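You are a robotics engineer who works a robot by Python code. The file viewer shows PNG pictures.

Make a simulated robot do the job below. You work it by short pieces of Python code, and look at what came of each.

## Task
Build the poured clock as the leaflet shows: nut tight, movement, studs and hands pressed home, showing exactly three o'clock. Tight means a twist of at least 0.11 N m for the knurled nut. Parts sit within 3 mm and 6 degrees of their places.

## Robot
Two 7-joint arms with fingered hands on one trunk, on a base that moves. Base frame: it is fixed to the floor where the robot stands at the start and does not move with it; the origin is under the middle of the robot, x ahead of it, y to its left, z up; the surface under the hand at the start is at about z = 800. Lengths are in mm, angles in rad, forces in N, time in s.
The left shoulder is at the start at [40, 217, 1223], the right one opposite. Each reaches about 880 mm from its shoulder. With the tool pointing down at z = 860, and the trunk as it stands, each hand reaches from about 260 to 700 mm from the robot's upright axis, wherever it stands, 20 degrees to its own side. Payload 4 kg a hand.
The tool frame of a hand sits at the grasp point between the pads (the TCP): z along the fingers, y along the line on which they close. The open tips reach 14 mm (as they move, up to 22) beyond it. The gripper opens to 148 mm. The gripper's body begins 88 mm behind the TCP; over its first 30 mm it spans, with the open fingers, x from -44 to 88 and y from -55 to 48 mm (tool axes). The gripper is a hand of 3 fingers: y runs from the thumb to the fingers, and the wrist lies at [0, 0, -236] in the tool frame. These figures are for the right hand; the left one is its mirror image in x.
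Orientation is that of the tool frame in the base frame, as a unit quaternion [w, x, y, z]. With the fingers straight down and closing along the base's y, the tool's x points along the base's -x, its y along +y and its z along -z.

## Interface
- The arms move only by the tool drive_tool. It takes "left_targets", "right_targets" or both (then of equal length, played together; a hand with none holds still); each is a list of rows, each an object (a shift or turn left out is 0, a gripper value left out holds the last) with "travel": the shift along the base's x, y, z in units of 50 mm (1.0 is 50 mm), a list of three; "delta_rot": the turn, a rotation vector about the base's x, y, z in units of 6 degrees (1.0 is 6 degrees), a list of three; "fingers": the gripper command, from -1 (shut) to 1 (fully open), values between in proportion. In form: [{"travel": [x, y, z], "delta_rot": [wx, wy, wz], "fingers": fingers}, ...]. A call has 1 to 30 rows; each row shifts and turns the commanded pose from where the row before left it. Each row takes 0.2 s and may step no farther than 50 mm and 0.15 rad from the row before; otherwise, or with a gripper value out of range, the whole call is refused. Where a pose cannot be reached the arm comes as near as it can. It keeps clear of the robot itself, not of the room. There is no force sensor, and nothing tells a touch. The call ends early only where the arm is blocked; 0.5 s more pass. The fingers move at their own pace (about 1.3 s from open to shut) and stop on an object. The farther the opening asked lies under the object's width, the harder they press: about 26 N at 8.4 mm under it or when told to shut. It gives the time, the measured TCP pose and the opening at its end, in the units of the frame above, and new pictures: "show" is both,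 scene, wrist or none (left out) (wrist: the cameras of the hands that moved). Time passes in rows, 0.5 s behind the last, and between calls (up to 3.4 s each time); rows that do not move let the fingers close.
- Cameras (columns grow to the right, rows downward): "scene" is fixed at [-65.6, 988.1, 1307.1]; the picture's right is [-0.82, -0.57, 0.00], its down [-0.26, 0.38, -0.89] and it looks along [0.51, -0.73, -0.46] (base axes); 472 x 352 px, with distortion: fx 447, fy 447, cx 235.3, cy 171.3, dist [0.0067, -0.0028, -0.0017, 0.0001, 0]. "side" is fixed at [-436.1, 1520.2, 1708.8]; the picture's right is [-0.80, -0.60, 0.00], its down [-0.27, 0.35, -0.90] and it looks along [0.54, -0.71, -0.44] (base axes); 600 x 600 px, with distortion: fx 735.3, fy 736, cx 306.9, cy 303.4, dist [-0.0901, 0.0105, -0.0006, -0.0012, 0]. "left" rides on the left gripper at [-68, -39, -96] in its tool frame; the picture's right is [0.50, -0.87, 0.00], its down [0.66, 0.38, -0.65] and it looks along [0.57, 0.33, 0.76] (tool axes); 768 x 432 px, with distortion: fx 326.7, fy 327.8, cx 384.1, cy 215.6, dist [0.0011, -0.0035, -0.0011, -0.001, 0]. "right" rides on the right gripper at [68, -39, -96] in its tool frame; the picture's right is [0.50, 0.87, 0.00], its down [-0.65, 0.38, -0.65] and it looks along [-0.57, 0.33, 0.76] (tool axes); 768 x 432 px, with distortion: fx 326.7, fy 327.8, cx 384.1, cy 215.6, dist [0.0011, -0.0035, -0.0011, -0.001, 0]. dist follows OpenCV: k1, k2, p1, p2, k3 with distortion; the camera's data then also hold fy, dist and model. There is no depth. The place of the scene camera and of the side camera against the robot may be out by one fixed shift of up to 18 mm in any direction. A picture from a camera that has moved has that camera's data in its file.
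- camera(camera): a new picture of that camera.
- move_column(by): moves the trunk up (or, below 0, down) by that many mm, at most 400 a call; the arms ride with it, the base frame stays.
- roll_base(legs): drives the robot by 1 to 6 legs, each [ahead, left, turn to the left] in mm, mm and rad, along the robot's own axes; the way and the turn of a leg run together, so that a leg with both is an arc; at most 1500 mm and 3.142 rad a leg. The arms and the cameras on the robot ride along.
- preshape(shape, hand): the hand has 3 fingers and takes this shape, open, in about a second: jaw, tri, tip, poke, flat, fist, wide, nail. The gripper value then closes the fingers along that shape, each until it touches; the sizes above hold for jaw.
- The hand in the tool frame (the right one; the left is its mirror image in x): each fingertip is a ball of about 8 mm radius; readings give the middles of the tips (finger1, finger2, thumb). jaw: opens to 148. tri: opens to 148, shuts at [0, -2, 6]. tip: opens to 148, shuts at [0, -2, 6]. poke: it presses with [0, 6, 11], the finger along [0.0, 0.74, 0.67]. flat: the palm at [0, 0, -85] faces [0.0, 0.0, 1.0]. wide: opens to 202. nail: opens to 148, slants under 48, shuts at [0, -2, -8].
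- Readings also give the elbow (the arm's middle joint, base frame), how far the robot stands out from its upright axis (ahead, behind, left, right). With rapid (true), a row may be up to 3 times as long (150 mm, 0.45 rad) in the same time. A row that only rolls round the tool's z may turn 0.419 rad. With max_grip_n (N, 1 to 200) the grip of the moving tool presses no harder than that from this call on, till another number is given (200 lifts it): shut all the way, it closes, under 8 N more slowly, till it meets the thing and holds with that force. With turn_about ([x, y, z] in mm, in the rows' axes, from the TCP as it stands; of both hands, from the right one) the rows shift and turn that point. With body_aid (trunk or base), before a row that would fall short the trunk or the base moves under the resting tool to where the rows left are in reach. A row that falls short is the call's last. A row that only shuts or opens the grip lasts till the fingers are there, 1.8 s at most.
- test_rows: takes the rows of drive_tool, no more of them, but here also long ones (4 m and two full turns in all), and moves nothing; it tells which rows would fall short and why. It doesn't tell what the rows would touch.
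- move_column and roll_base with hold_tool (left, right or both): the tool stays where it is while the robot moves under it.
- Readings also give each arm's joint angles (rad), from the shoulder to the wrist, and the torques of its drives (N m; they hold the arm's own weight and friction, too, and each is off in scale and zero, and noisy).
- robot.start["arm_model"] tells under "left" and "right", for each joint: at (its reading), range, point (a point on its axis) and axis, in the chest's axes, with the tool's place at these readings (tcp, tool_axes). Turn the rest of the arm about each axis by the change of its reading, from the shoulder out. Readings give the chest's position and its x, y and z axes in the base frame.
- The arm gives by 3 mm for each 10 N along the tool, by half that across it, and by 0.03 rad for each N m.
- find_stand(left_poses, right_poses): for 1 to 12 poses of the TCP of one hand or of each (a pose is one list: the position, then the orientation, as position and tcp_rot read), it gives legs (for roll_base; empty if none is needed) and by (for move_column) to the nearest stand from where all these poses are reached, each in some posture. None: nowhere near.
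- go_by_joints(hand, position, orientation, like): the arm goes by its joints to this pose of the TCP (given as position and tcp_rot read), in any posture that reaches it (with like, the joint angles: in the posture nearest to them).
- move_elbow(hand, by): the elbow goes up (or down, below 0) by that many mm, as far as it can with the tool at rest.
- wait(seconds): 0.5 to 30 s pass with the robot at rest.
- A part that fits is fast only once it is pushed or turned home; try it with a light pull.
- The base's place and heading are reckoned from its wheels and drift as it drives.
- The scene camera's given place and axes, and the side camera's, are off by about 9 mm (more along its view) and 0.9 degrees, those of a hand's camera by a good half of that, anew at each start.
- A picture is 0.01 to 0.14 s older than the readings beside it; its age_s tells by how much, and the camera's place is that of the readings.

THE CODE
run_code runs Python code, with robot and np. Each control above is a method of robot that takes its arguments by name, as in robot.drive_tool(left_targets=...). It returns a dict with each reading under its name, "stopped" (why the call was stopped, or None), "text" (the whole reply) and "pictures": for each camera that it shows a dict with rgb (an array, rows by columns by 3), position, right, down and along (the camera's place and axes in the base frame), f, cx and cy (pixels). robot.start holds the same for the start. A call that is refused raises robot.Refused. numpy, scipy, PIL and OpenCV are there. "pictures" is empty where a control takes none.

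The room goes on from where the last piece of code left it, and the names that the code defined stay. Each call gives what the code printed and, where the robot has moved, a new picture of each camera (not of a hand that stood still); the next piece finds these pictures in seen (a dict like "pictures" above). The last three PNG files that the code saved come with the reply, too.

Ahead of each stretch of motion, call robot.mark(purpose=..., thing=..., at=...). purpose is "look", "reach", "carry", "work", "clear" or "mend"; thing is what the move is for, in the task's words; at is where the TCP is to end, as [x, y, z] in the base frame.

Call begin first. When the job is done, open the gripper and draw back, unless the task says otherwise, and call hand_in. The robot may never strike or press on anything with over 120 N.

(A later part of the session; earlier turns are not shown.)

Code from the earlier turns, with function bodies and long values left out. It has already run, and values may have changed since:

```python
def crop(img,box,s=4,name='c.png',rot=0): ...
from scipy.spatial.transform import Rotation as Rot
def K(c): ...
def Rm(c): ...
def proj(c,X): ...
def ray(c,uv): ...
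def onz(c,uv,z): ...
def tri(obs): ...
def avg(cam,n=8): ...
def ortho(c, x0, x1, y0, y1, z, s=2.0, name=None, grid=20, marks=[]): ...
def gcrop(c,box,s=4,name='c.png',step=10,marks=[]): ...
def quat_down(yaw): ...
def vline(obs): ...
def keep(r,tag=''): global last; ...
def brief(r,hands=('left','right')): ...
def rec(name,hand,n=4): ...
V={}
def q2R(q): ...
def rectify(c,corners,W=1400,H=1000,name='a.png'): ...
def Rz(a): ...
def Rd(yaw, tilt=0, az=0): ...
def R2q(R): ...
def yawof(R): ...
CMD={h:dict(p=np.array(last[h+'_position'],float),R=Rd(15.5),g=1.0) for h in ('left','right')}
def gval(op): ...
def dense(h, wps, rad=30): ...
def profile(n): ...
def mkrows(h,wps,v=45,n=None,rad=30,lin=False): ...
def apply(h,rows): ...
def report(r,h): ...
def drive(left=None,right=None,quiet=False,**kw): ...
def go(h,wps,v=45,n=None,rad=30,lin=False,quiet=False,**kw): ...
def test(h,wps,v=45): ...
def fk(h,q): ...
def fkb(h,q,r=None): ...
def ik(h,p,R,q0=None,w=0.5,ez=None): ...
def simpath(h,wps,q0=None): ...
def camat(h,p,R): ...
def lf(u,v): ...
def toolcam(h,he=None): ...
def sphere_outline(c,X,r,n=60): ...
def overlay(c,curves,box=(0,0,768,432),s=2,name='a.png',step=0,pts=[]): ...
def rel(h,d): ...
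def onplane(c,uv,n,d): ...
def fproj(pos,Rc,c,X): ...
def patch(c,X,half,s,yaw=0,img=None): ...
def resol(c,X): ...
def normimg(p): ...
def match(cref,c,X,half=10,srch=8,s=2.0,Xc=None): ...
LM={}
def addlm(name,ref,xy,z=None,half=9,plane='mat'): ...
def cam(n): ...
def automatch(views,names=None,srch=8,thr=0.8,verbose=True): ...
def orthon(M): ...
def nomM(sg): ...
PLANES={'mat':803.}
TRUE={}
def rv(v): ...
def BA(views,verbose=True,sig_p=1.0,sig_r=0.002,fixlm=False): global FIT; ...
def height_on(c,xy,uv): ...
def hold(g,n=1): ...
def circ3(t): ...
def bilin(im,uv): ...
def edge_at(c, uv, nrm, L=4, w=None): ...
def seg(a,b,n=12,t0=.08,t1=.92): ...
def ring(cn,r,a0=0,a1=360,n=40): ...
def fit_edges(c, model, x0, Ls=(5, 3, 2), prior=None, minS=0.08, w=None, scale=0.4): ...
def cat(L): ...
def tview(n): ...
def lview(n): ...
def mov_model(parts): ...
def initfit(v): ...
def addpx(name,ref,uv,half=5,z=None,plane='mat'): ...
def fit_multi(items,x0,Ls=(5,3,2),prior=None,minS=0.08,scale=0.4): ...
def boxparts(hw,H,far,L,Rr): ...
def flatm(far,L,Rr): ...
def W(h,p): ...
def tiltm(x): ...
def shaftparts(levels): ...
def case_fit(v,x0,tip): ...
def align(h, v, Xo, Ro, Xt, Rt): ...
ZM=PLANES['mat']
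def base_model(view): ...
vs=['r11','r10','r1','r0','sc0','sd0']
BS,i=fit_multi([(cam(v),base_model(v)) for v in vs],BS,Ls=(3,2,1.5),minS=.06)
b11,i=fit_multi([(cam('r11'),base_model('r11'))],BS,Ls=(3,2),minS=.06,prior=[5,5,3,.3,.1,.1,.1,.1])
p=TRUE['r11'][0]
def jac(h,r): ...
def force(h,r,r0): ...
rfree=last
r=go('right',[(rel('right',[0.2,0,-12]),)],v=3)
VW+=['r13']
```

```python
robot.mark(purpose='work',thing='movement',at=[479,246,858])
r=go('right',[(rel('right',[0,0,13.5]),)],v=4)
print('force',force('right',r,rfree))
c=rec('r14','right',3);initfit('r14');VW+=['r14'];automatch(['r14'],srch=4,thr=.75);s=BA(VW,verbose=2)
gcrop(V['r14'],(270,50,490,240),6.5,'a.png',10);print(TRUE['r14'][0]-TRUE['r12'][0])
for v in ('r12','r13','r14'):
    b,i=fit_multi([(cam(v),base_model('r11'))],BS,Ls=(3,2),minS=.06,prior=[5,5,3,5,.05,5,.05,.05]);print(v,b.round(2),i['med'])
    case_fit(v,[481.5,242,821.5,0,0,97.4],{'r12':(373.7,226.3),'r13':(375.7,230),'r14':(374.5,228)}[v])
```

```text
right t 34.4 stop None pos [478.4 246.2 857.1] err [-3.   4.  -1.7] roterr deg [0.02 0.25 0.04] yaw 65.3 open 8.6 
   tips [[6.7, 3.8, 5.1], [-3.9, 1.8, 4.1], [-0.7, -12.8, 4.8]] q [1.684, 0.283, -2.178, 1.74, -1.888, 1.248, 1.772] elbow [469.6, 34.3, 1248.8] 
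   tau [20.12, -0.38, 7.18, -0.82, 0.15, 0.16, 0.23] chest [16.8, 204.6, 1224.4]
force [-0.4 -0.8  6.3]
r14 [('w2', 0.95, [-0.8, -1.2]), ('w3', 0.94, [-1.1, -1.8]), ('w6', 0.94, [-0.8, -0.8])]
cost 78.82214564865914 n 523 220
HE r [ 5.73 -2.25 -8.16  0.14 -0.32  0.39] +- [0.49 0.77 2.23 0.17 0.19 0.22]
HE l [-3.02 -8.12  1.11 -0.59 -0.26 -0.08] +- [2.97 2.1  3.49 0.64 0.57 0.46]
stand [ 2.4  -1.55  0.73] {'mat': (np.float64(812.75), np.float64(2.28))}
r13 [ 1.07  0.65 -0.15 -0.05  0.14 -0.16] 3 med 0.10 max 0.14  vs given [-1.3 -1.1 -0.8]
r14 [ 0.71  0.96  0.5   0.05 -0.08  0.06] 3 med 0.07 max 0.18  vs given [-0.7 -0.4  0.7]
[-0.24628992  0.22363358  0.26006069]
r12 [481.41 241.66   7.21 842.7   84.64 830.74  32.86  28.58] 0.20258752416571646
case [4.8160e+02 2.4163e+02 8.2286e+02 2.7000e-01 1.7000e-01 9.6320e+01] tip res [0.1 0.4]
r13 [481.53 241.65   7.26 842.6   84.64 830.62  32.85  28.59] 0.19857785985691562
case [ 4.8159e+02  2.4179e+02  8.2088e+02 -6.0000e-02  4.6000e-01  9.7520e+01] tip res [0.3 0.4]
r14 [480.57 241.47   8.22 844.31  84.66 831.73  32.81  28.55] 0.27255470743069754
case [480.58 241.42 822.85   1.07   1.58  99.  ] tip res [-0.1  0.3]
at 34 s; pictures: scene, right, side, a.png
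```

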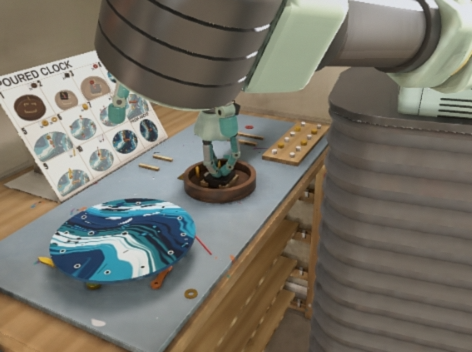

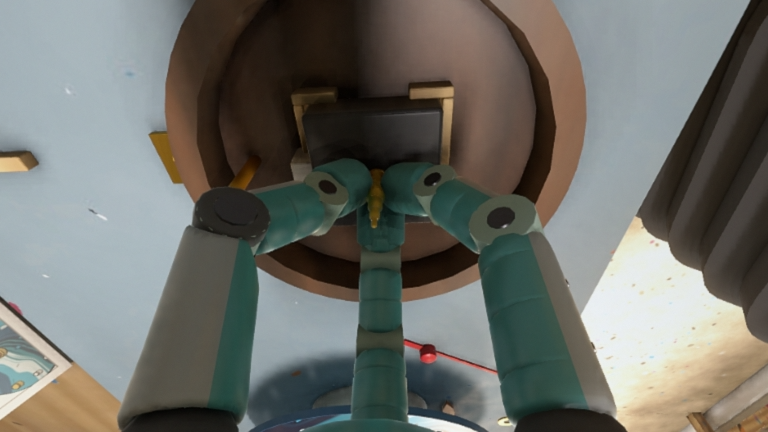

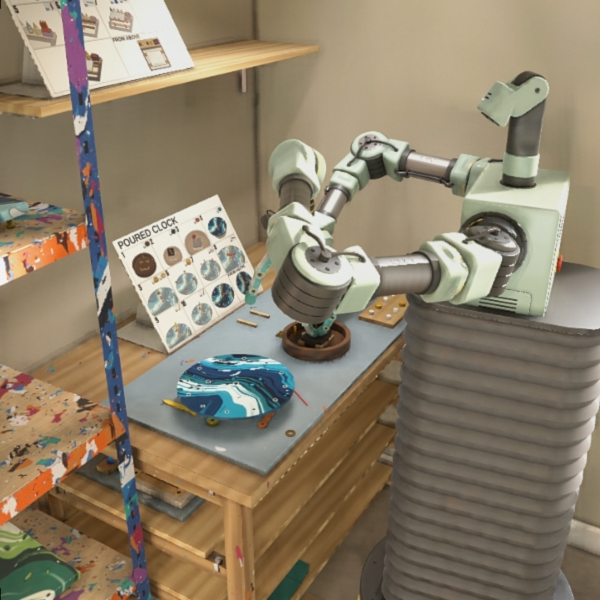

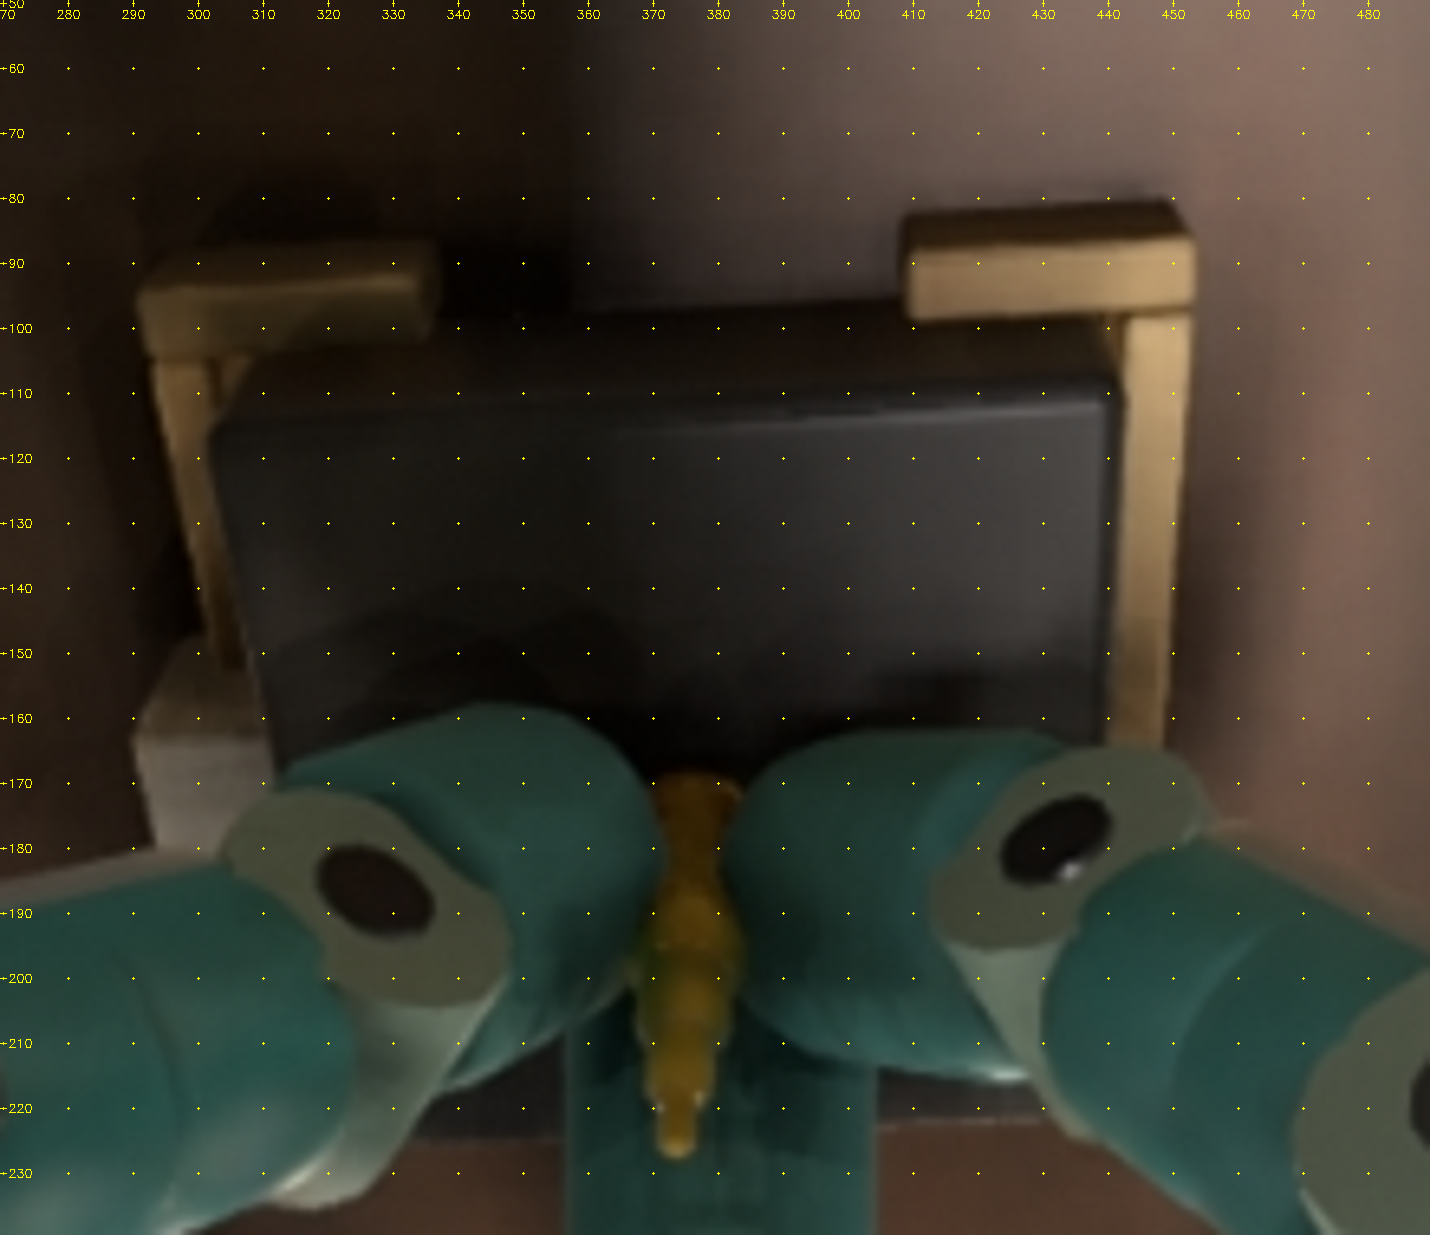

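```python
robot.mark(purpose='clear',thing='movement',at=[479,246,905])
rows,_=mkrows('right',[(rel('right',[0.3,0,-4.5]),)],v=3)
rows+=hold(gval(30),1)
r=drive(right=rows,quiet=True)
print(r['right_opening'],r['right_fingertips'])
print(LM['redw']['X'])
Xw=LM['redw']['X']
robot.mark(purpose='reach',thing='red washer',at=[Xw[0],Xw[1],880])
wp=[(rel('right',[0,0,55]),Rd(65)),(W('right',[Xw[0]-15,Xw[1]+40,905]),Rd(52)),(W('right',[Xw[0],Xw[1],880]),Rd(50))]
r=go('right',wp,v=45)
r=keep(robot.preshape(shape='nail',hand='right'));CMD['right']['g']=1.0;report(r,'right')
c=rec('r15','right',3);initfit('r15');VW+=['r15'];automatch(['r15'],srch=4,thr=.75);s=BA(VW,verbose=2)
```

```text
30.5 [[19.7, 10.9, 6.5], [-19.0, 11.2, 4.9], [-0.9, -23.2, 5.9]]
[ 625.6100075  -110.98312555  813.78488834]
right t 39.9 stop None pos [ 624.6 -111.   881.6] err [-3.2  4.8  1.6] roterr deg [-0.36 -0.04 -0.1 ] yaw 49.9 open 30.1 
   tips [[19.7, 10.9, 6.5], [-20.1, 12.0, 6.4], [-0.9, -23.2, 5.9]] q [1.693, 1.026, -2.129, 1.389, -1.81, 1.344, 0.908] elbow [390.6, -213.0, 1236.6] 
   tau [15.04, -2.08, 6.12, -1.38, -0.07, 0.01, 0.29] chest [16.5, 204.6, 1226.7]
right t 40.8 stop None pos [ 624.6 -111.1  881.6] err [-3.2  4.7  1.6] roterr deg [-0.26  0.01 -0.1 ] yaw 49.9 open 139.1 
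   tips [[70.6, 40.5, 6.3], [-70.6, 40.6, 7.5], [0.6, -80.7, 6.1]] q [1.693, 1.026, -2.129, 1.389, -1.81, 1.346, 0.908] elbow [388.9, -213.9, 1235.2] 
   tau [14.42, -2.54, 6.22, -1.62, 0.02, -0.07, 0.25] chest [16.6, 204.6, 1226.7]
r15 [('blk1', 0.98, [-0.4, -0.1]), ('blu1', 0.96, [-0.7, -0.5]), ('pur1', 0.96, [-0.5, -0.4]), ('grn', 1.0, [-1.0, 0.2]), ('wb', 0.95, [-1.0, 0.7]), ('w1', 0.91, [-0.1, -1.2]), ('w2', 0.89, [-0.6, -0.5]), ('w5', 0.8, [-0.1, 1.0]), ('or1', 0.96, [-0.6, 0.3]), ('dot1', 0.95, [-0.6, 0.3]), ('or4', 0.95, [-0.3, 0.4]), ('pur5', 0.95, [0.1, 0.1]), ('pur2', 0.87, [-0.5, 0.1]), ('pur6', 0.84, [-0.6, -0.2]), ('redw', 0.91, [-0.6, -0.1])]
cost 82.53469005239788 n 565 226
HE r [ 5.93 -2.56 -7.91  0.27 -0.25  0.34] +- [0.38 0.46 2.13 0.11 0.14 0.14]
HE l [-3.42 -8.36  1.1  -0.62 -0.2  -0.1 ] +- [2.9  2.06 3.48 0.64 0.55 0.46]
stand [ 1.8  -1.08  0.67] {'mat': (np.float64(812.86), np.float64(2.18))}
r14 [ 0.71  0.98  0.51  0.05 -0.08  0.06] 3 med 0.07 max 0.18  vs given [-0.7 -0.4  0.7]
r15 [ 0.46  0.4  -0.63  0.02 -0.08  0.14] 15 med 0.13 max 0.28  vs given [-0.2 -0.6  0. ]
at 41 s; pictures: scene, right, side
```

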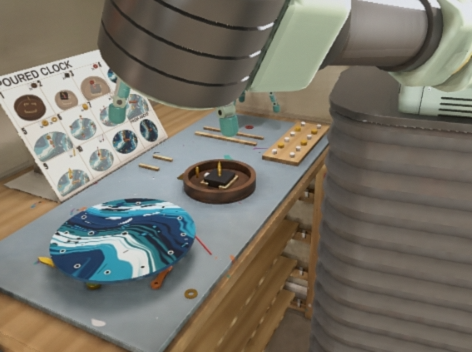

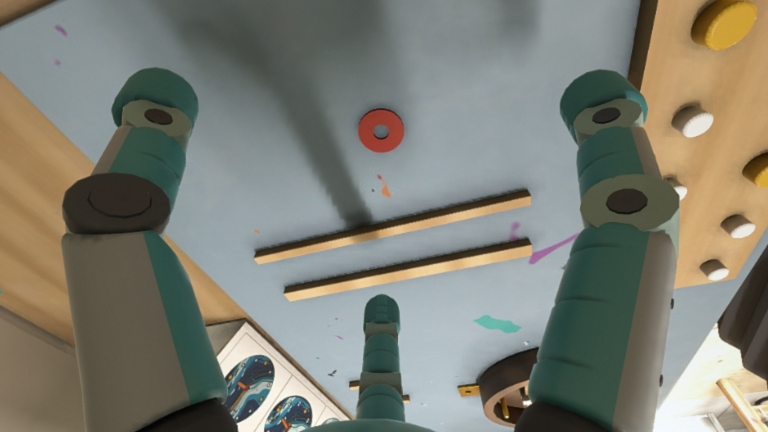

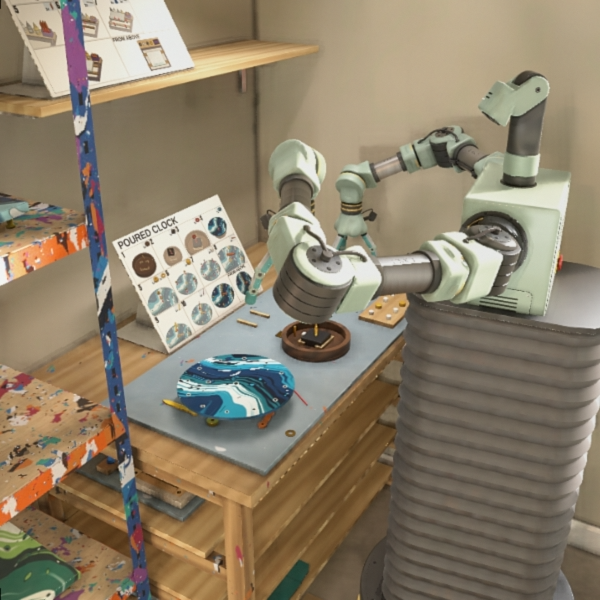

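```python
ZM=PLANES['mat']
c=cam('r15')
def wash_m(zfix=None):
    def m(x):
        return cat([ring((x[0],x[1],x[4]),x[2],-10,170,24),ring((x[0],x[1],x[4]),x[3],170,350,12),ring((x[0],x[1],ZM),x[2],190,330,20),ring((x[0],x[1],ZM),x[3],20,140,10)])
    return m
x,i=fit_multi([(c,wash_m())],[625,-111,13,4.7,ZM+2],Ls=(3,2,1.5));print(x.round(2),i['med'],i['sd'].round(2),ZM,TRUE['r15'][0]);RW=x
overlay(V['r15'],i['cur'][0],(340,95,420,165),12,'b.png',10)
p=TRUE['r15'][0]
robot.mark(purpose='reach',thing='red washer',at=[x[0],x[1],840])
rows,_=mkrows('right',[(rel('right',[x[0]-p[0],x[1]-p[1],841-p[2]]),)],v=10)
for w in rows: w['fingers']=gval(38)
r=drive(right=rows)
c=rec('r16','right',3);initfit('r16');VW+=['r16'];automatch(['r16'],srch=4,thr=.75);s=BA(VW,verbose=2)
tc=toolcam('right')
overlay(V['r16'],[sphere_outline(tc,X,8) for X in c['tips']],(230,80,530,310),4.5,'a.png',20)
```

```text
[ 625.47 -111.03   12.98    4.43  814.37] 0.09157502030912348 [0.06 0.14 0.12 0.1  0.51] 812.8560176840116 [ 625.06026634 -110.70439662  880.96718897]
right t 42.7 stop None pos [ 624.6 -110.1  838.8] err [-3.6  6.  -1.2] roterr deg [-0.26  0.01 -0.1 ] yaw 49.9 open 49.7 
   tips [[24.1, 13.5, -7.3], [-25.5, 14.1, -7.7], [0.1, -32.7, -4.9]] q [1.585, 0.998, -2.108, 1.333, -1.792, 1.253, 0.925] elbow [395.1, -205.2, 1209.7] 
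   tau [14.43, -1.73, 5.99, -1.83, 0.04, -0.04, 0.21] chest [16.6, 204.6, 1226.7]
r16 [('blk1', 0.96, [-0.3, -1.2]), ('blu1', 0.95, [-0.5, -1.4]), ('pur1', 0.95, [-0.4, -1.2]), ('w6', 0.87, [0.4, -1.2]), ('dot1', 0.86, [-0.1, -0.2]), ('or4', 0.95, [-0.6, -0.2]), ('pur2', 0.84, [-0.3, -0.9]), ('pur6', 0.8, [-0.5, -1.2]), ('redw', 0.78, [-0.1, 0.2])]
cost 85.13082195582294 n 595 232
HE r [ 6.01 -2.58 -7.91  0.27 -0.28  0.37] +- [0.34 0.39 2.11 0.1  0.13 0.13]
HE l [-3.31 -8.36  1.08 -0.62 -0.23 -0.08] +- [2.88 2.04 3.47 0.64 0.54 0.45]
stand [ 1.88 -1.04  0.65] {'mat': (np.float64(812.85), np.float64(2.15))}
r15 [ 0.46  0.56 -0.69  0.02 -0.08  0.12] 15 med 0.12 max 0.28  vs given [-0.2 -0.4 -0. ]
r16 [ 0.83 -0.16  1.18  0.12 -0.03  0.12] 9 med 0.07 max 0.15  vs given [-0.8 -0.4 -0.1]
at 43 s; pictures: scene, right, side, b.png, a.png
```

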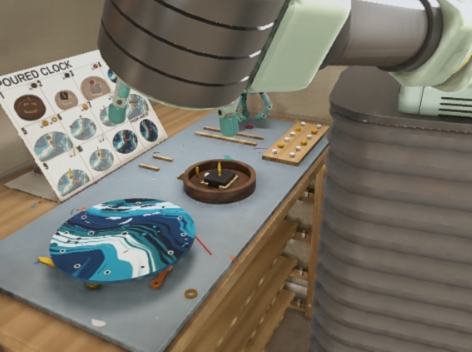

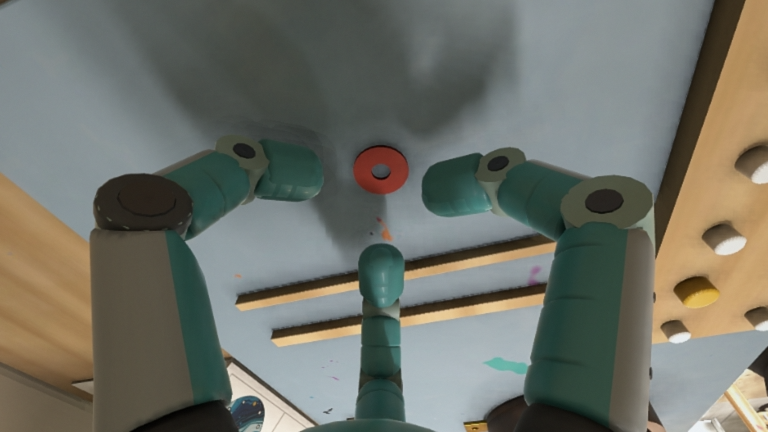

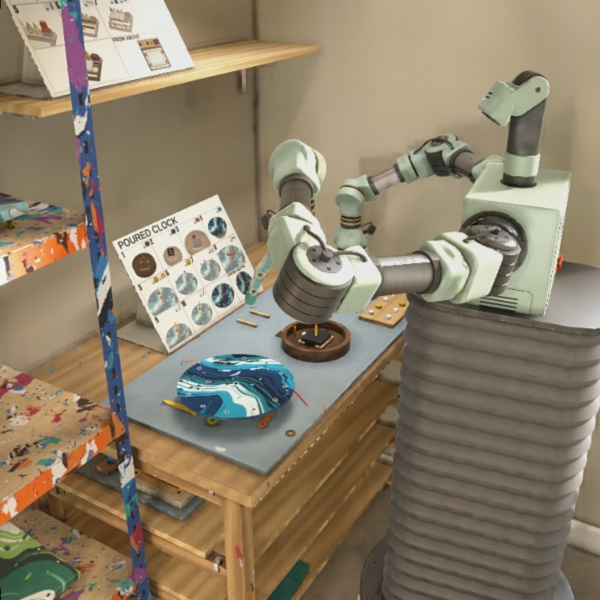

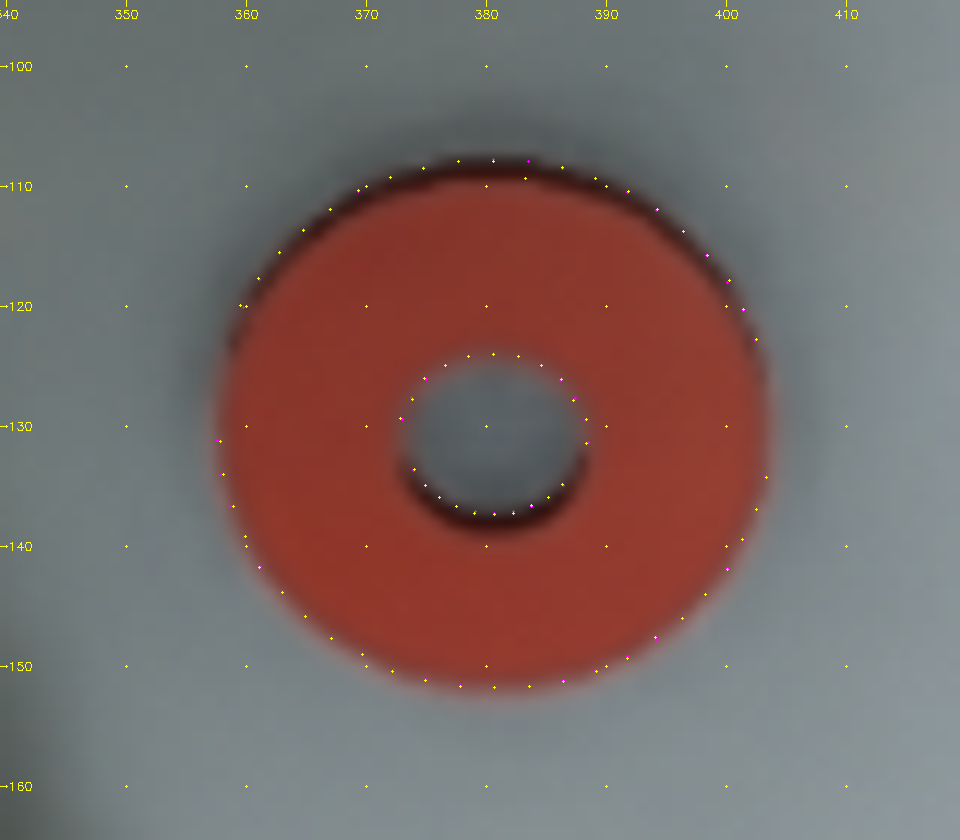

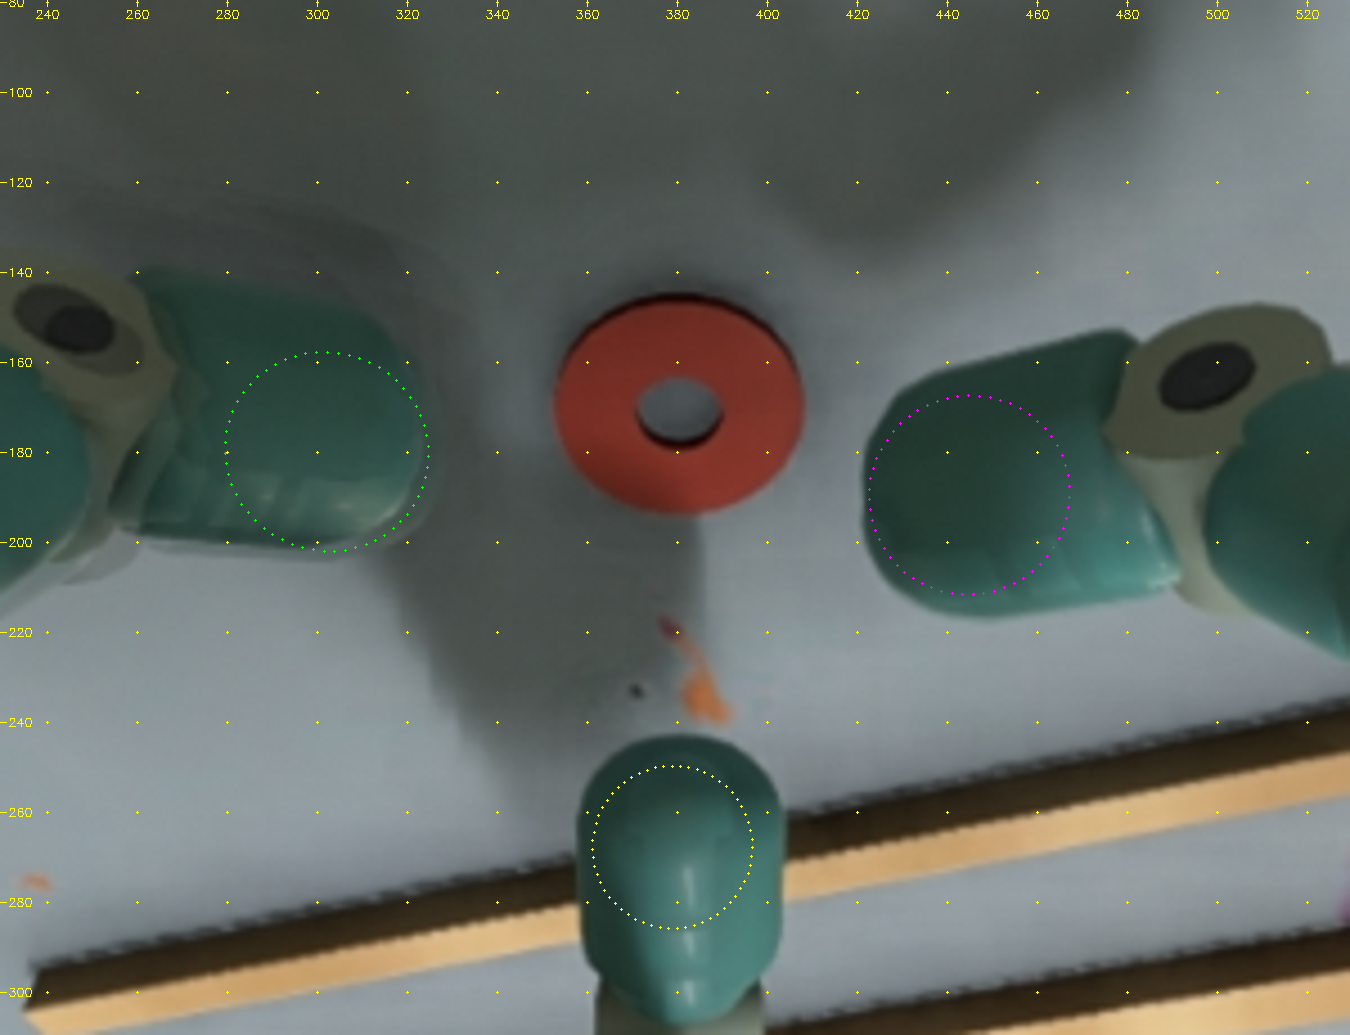

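```python
rows,_=mkrows('right',[(rel('right',[0,-0.5,-12]),)],v=6)
r=drive(right=rows)
c=rec('r17','right',3);initfit('r17');VW+=['r17'];automatch(['r17'],srch=4,thr=.75);s=BA(VW,verbose=2)
tc=toolcam('right')
overlay(V['r17'],[sphere_outline(tc,X,8) for X in c['tips']],(230,80,530,310),4.5,'a.png',20)
print(TRUE['r17'][0])
```

```text
right t 44.3 stop None pos [ 624.7 -112.6  828. ] err [-3.5  4.  -0. ] roterr deg [-0.26  0.01 -0.1 ] yaw 49.9 open 37.9 
   tips [[22.8, 12.6, -8.3], [-24.2, 12.9, -7.4], [0.4, -27.0, -8.2]] q [1.552, 0.99, -2.101, 1.311, -1.784, 1.227, 0.925] elbow [397.3, -202.1, 1204.7] 
   tau [14.06, -1.14, 5.89, -1.76, 0.02, -0.16, 0.28] chest [16.6, 204.6, 1226.7]
r17 [('blu1', 0.95, [-0.0, -0.5]), ('pur1', 0.96, [0.0, -0.4]), ('or4', 0.96, [0.1, -0.5]), ('pur2', 0.84, [-0.0, -0.5]), ('pur6', 0.77, [0.5, 0.1])]
cost 87.01460504894388 n 617 238
HE r [ 5.95 -2.55 -7.89  0.26 -0.27  0.37] +- [0.32 0.37 2.11 0.09 0.12 0.12]
HE l [-3.33 -8.3   1.13 -0.62 -0.22 -0.08] +- [2.88 2.04 3.47 0.63 0.54 0.45]
stand [ 1.85 -1.07  0.65] {'mat': (np.float64(812.76), np.float64(2.14))}
r16 [ 0.86 -0.27  1.17  0.13 -0.03  0.12] 9 med 0.07 max 0.18  vs given [-0.8 -0.5 -0.2]
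r17 [ 0.14  0.93 -0.13  0.09  0.04  0.11] 5 med 0.11 max 0.36  vs given [-0.3 -0.3  0.2]
[ 624.84239609 -111.67301297  827.86569539]
at 44 s; pictures: scene, right, side, a.png
```

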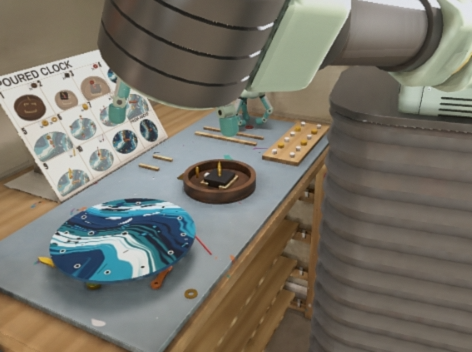

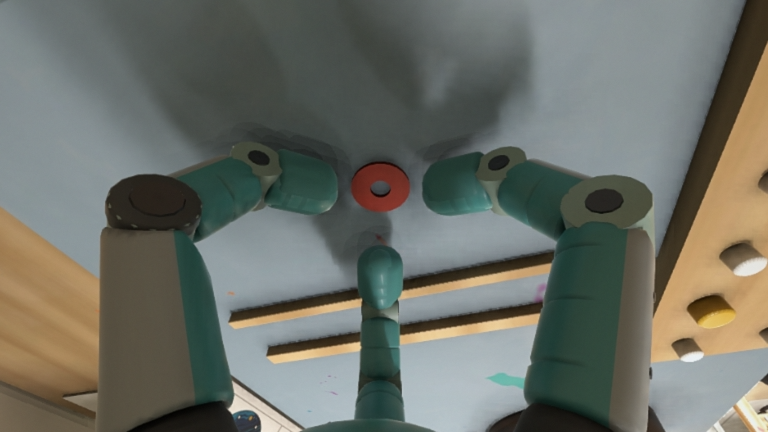

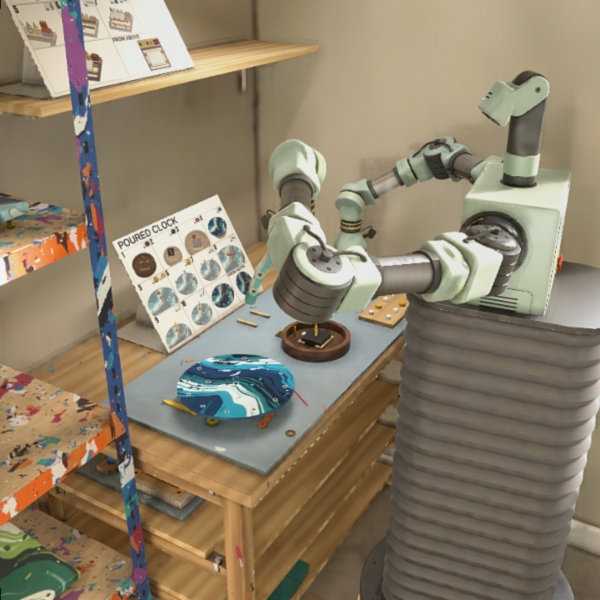

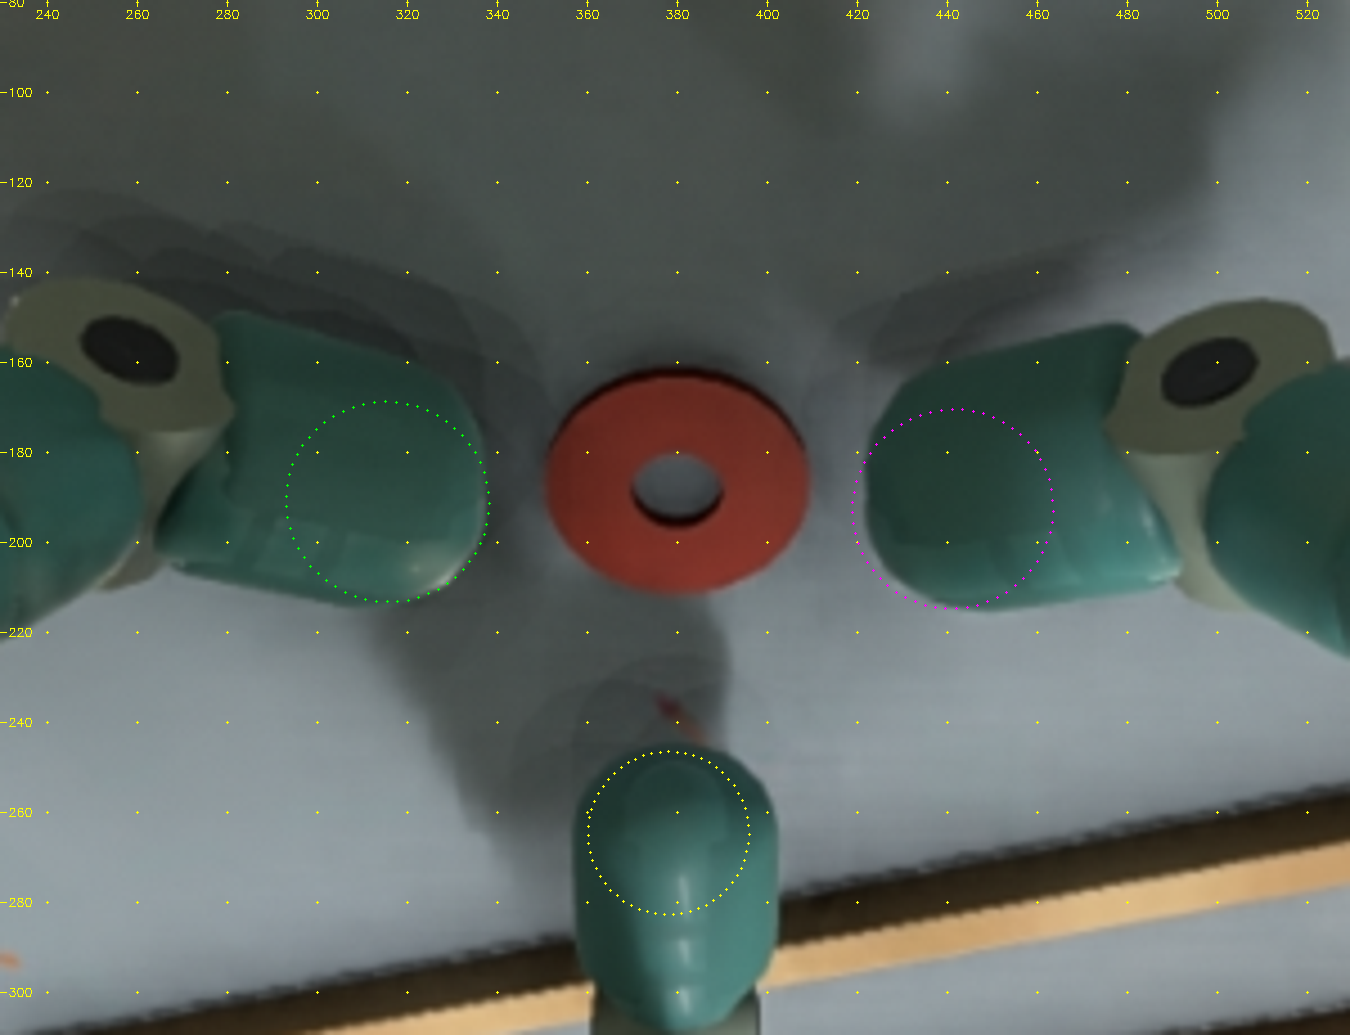

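```python
rfree=last
robot.mark(purpose='reach',thing='red washer',at=[625.5,-111,812])
r=go('right',[(rel('right',[0.6,0.6,-8]),),(rel('right',[0.6,0.6,-16]),)],v=4,rad=2)
print('force',force('right',r,rfree))
c=rec('r18','right',3);initfit('r18');VW+=['r18'];automatch(['r18'],srch=4,thr=.75);s=BA(VW,verbose=2)
overlay(V['r18'],[sphere_outline(tc,X,8) for X in c['tips']],(230,100,530,330),4.5,'a.png',20)
print(TRUE['r18'][0],ZM)
```

```text
right t 45.8 stop None pos [ 626.  -113.2  811.8] err [-2.8  2.8 -0.2] roterr deg [-0.26  0.01 -0.1 ] yaw 49.9 open 37.9 
   tips [[22.8, 12.6, -8.3], [-24.2, 12.9, -7.4], [0.4, -27.0, -8.2]] q [1.51, 0.974, -2.091, 1.281, -1.773, 1.196, 0.925] elbow [399.8, -199.3, 1198.0] 
   tau [14.4, -0.78, 6.0, -1.79, 0.08, -0.15, 0.22] chest [16.6, 204.7, 1226.7]
force [-0.2  0.   0.8]
r18 [('pur1', 0.94, [0.3, -2.6]), ('pur2', 0.82, [0.5, -1.9]), ('pur6', 0.77, [0.5, -2.5])]
cost 91.32579073226182 n 635 244
HE r [ 5.94 -2.43 -7.94  0.27 -0.29  0.39] +- [0.32 0.36 2.1  0.09 0.12 0.12]
HE l [-3.3  -8.11  1.16 -0.61 -0.22 -0.06] +- [2.88 2.03 3.47 0.63 0.54 0.45]
stand [ 1.8  -1.18  0.65] {'mat': (np.float64(812.67), np.float64(2.14))}
r17 [ 0.32  0.82 -0.2   0.08  0.04  0.09] 5 med 0.10 max 0.35  vs given [-0.1 -0.5  0.1]
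r18 [-0.18  1.93  0.24  0.1  -0.03  0.14] 3 med 0.10 max 0.22  vs given [-1.2 -1.1  0.6]
[ 625.82128376 -111.26976868  812.04185611] 812.8560176840116
at 46 s; pictures: scene, right, side, a.png
```

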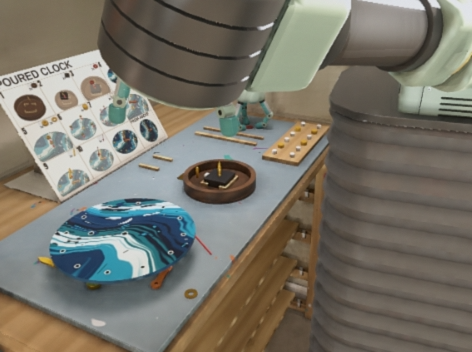

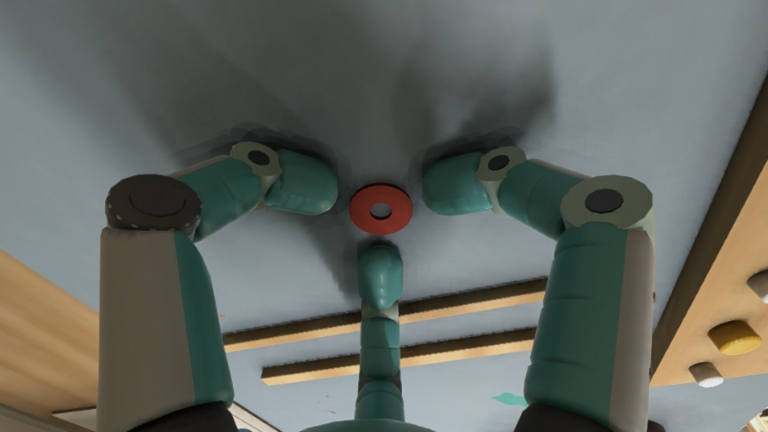

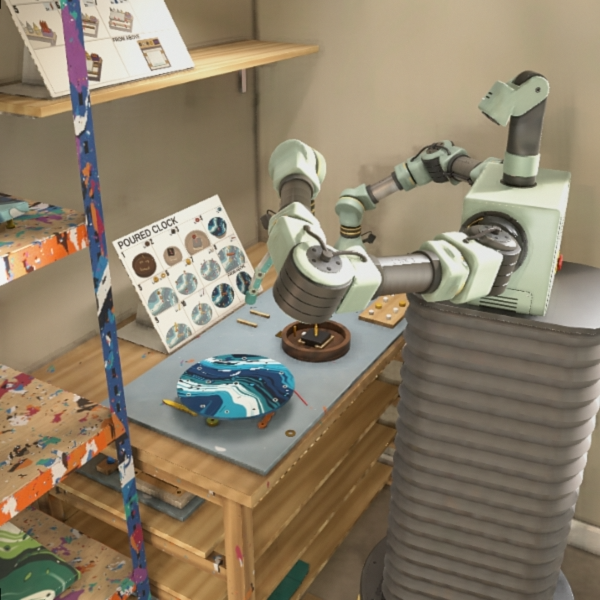

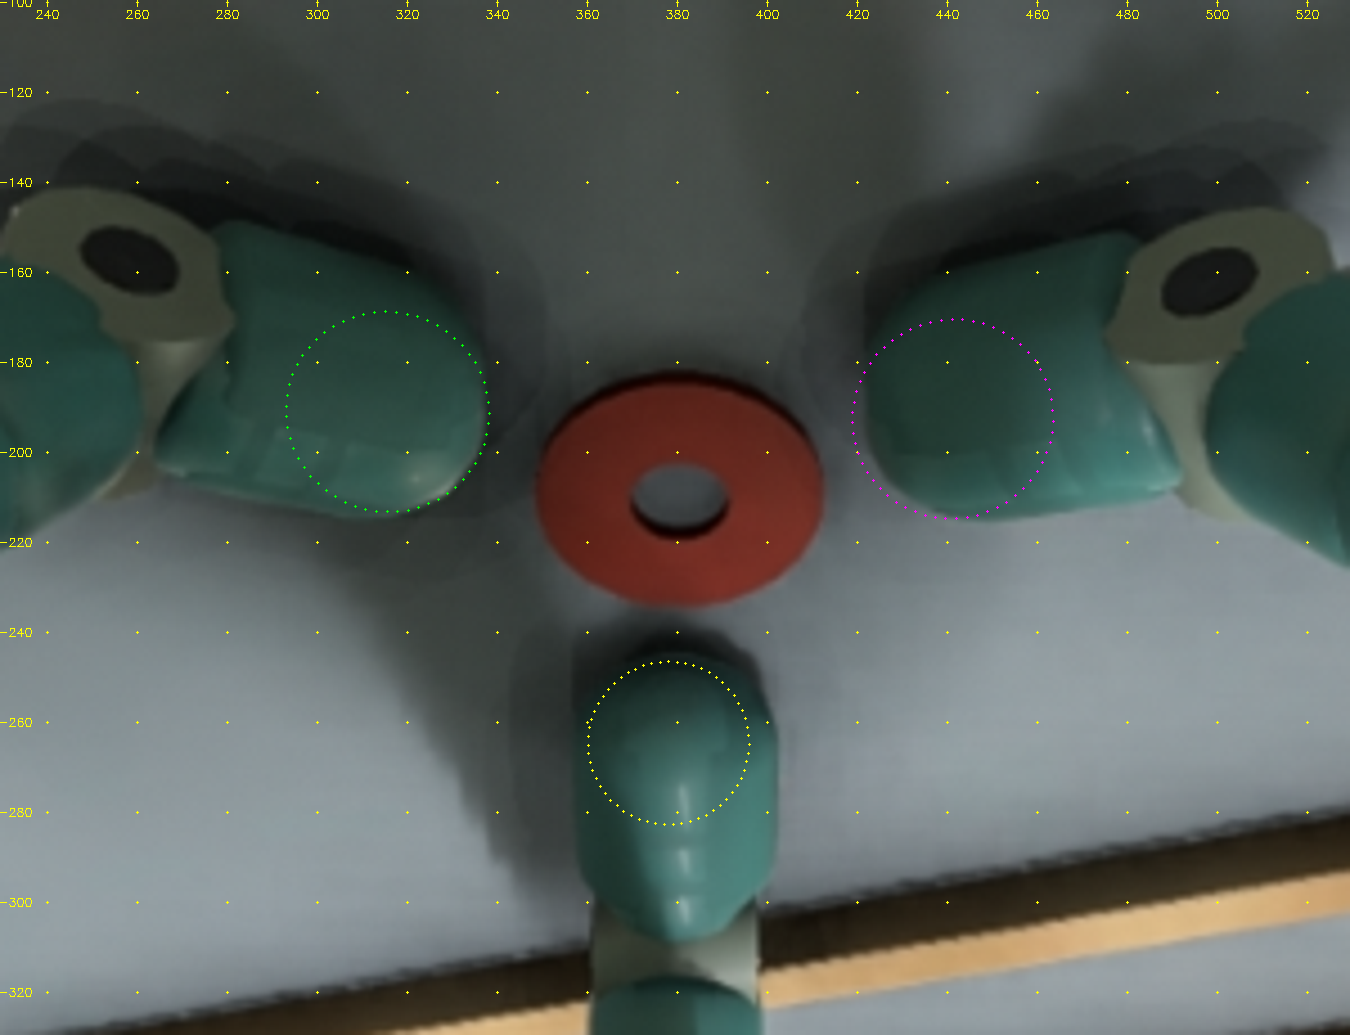

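```python
r=go('right',[(rel('right',[0,0,-4]),)],v=2)
print('force',force('right',r,rfree))
c=rec('r19','right',3);initfit('r19');VW+=['r19'];automatch(['r19'],srch=4,thr=.75);s=BA(VW,verbose=2)
overlay(V['r19'],[sphere_outline(tc,X,8) for X in c['tips']],(230,100,530,330),4.5,'a.png',20)
print(TRUE['r19'][0],ZM)
```

```text
right t 46.4 stop None pos [ 626.1 -112.3  811.7] err [-2.7  3.7  3.7] roterr deg [-0.21 -0.1  -0.2 ] yaw 49.8 open 38.7 
   tips [[23.2, 13.3, -9.2], [-22.9, 13.6, -8.6], [0.4, -27.0, -8.2]] q [1.504, 0.972, -2.087, 1.274, -1.77, 1.192, 0.922] elbow [401.4, -198.4, 1195.9] 
   tau [12.11, -1.15, 4.99, -1.6, 0.16, -0.27, 0.23] chest [16.5, 204.0, 1227.3]
force [ 0.3  0.6 -4.6]
r19 [('pur1', 0.93, [1.5, 2.1]), ('pur2', 0.83, [1.4, 2.0]), ('pur6', 0.76, [1.3, 1.4])]
cost 93.60804146342898 n 653 250
HE r [ 5.94 -2.36 -8.02  0.25 -0.31  0.42] +- [0.32 0.35 2.1  0.09 0.12 0.11]
HE l [-3.18 -8.12  1.11 -0.59 -0.25 -0.04] +- [2.88 2.03 3.47 0.63 0.54 0.45]
stand [ 1.9  -1.22  0.65] {'mat': (np.float64(812.77), np.float64(2.14))}
r18 [-0.08  1.92  0.31  0.1  -0.03  0.13] 3 med 0.11 max 0.21  vs given [-1.1 -1.2  0.7]
r19 [-0.16  0.75 -0.01 -0.    0.06  0.15] 3 med 0.16 max 0.17  vs given [-0.9 -0.8 -1. ]
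[ 625.94439674 -111.55208871  811.69357562] 812.8560176840116
at 46 s; pictures: scene, side, a.png
```

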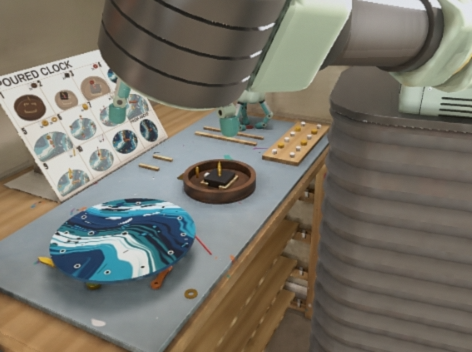

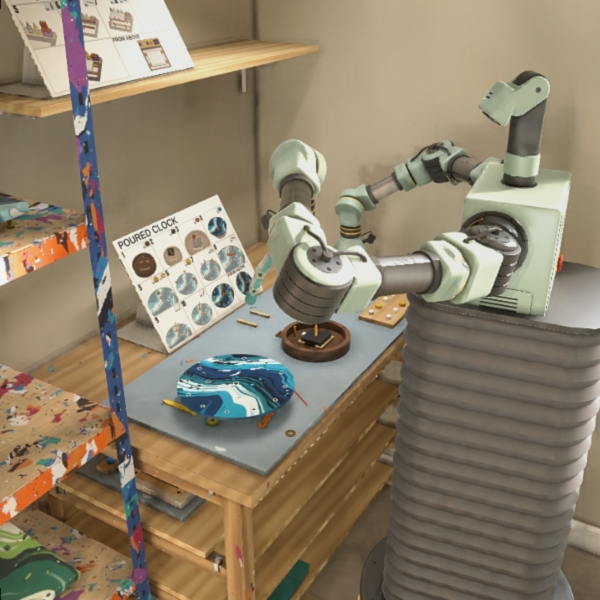

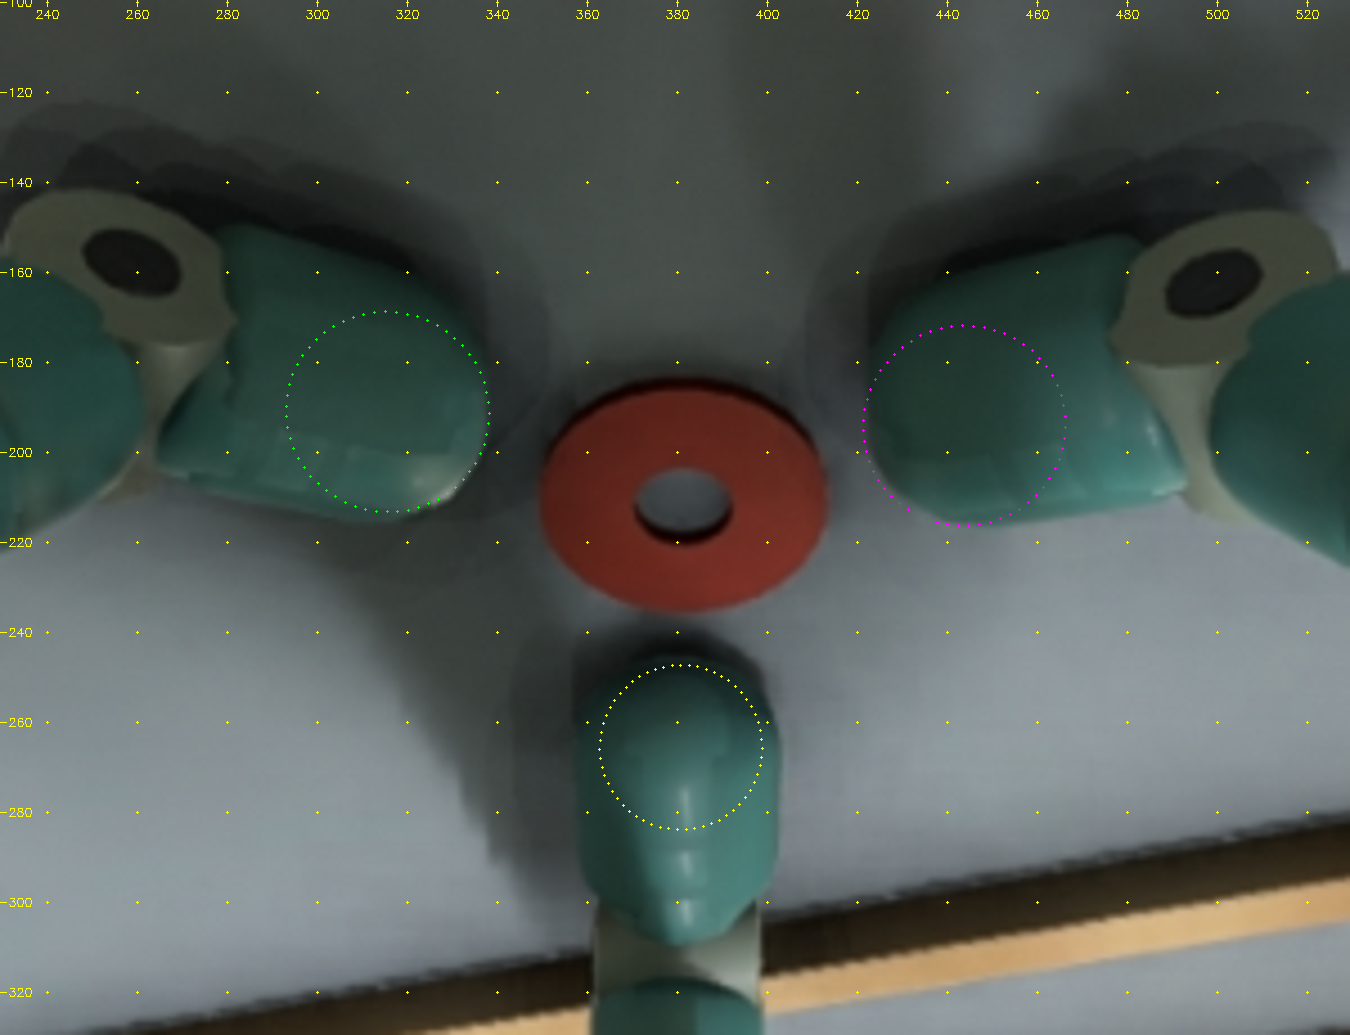

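```python
r=drive(right=[dict(travel=[0,0,1.5/50])]+hold(-1,2),max_grip_n=5)
print(circ3(r['right_fingertips']),'force',force('right',r,rfree))
c=rec('r20','right',2);initfit('r20')
overlay(V['r20'],[sphere_outline(tc,X,8) for X in c['tips']],(280,130,480,300),6,'a.png',20)
```

```text
right t 47.6 stop None pos [ 624.  -111.3  813. ] err [-4.8  4.7  3.5] roterr deg [-0.16 -0.2  -0.05] yaw 50.0 open 19.1 
   tips [[14.7, 8.7, -7.5], [-15.8, 9.3, -7.8], [0.4, -18.0, -7.8]] q [1.508, 0.974, -2.089, 1.281, -1.773, 1.192, 0.927] elbow [398.5, -199.3, 1198.4] 
   tau [12.33, 0.22, 4.25, -0.89, -0.04, -0.06, 0.21] chest [16.8, 204.0, 1227.2]
(array([-0.73127301, -0.21471146]), np.float64(17.821230798017986)) force [-0.7 -0.5 -4.5]
at 48 s; pictures: scene, right, side, a.png
```

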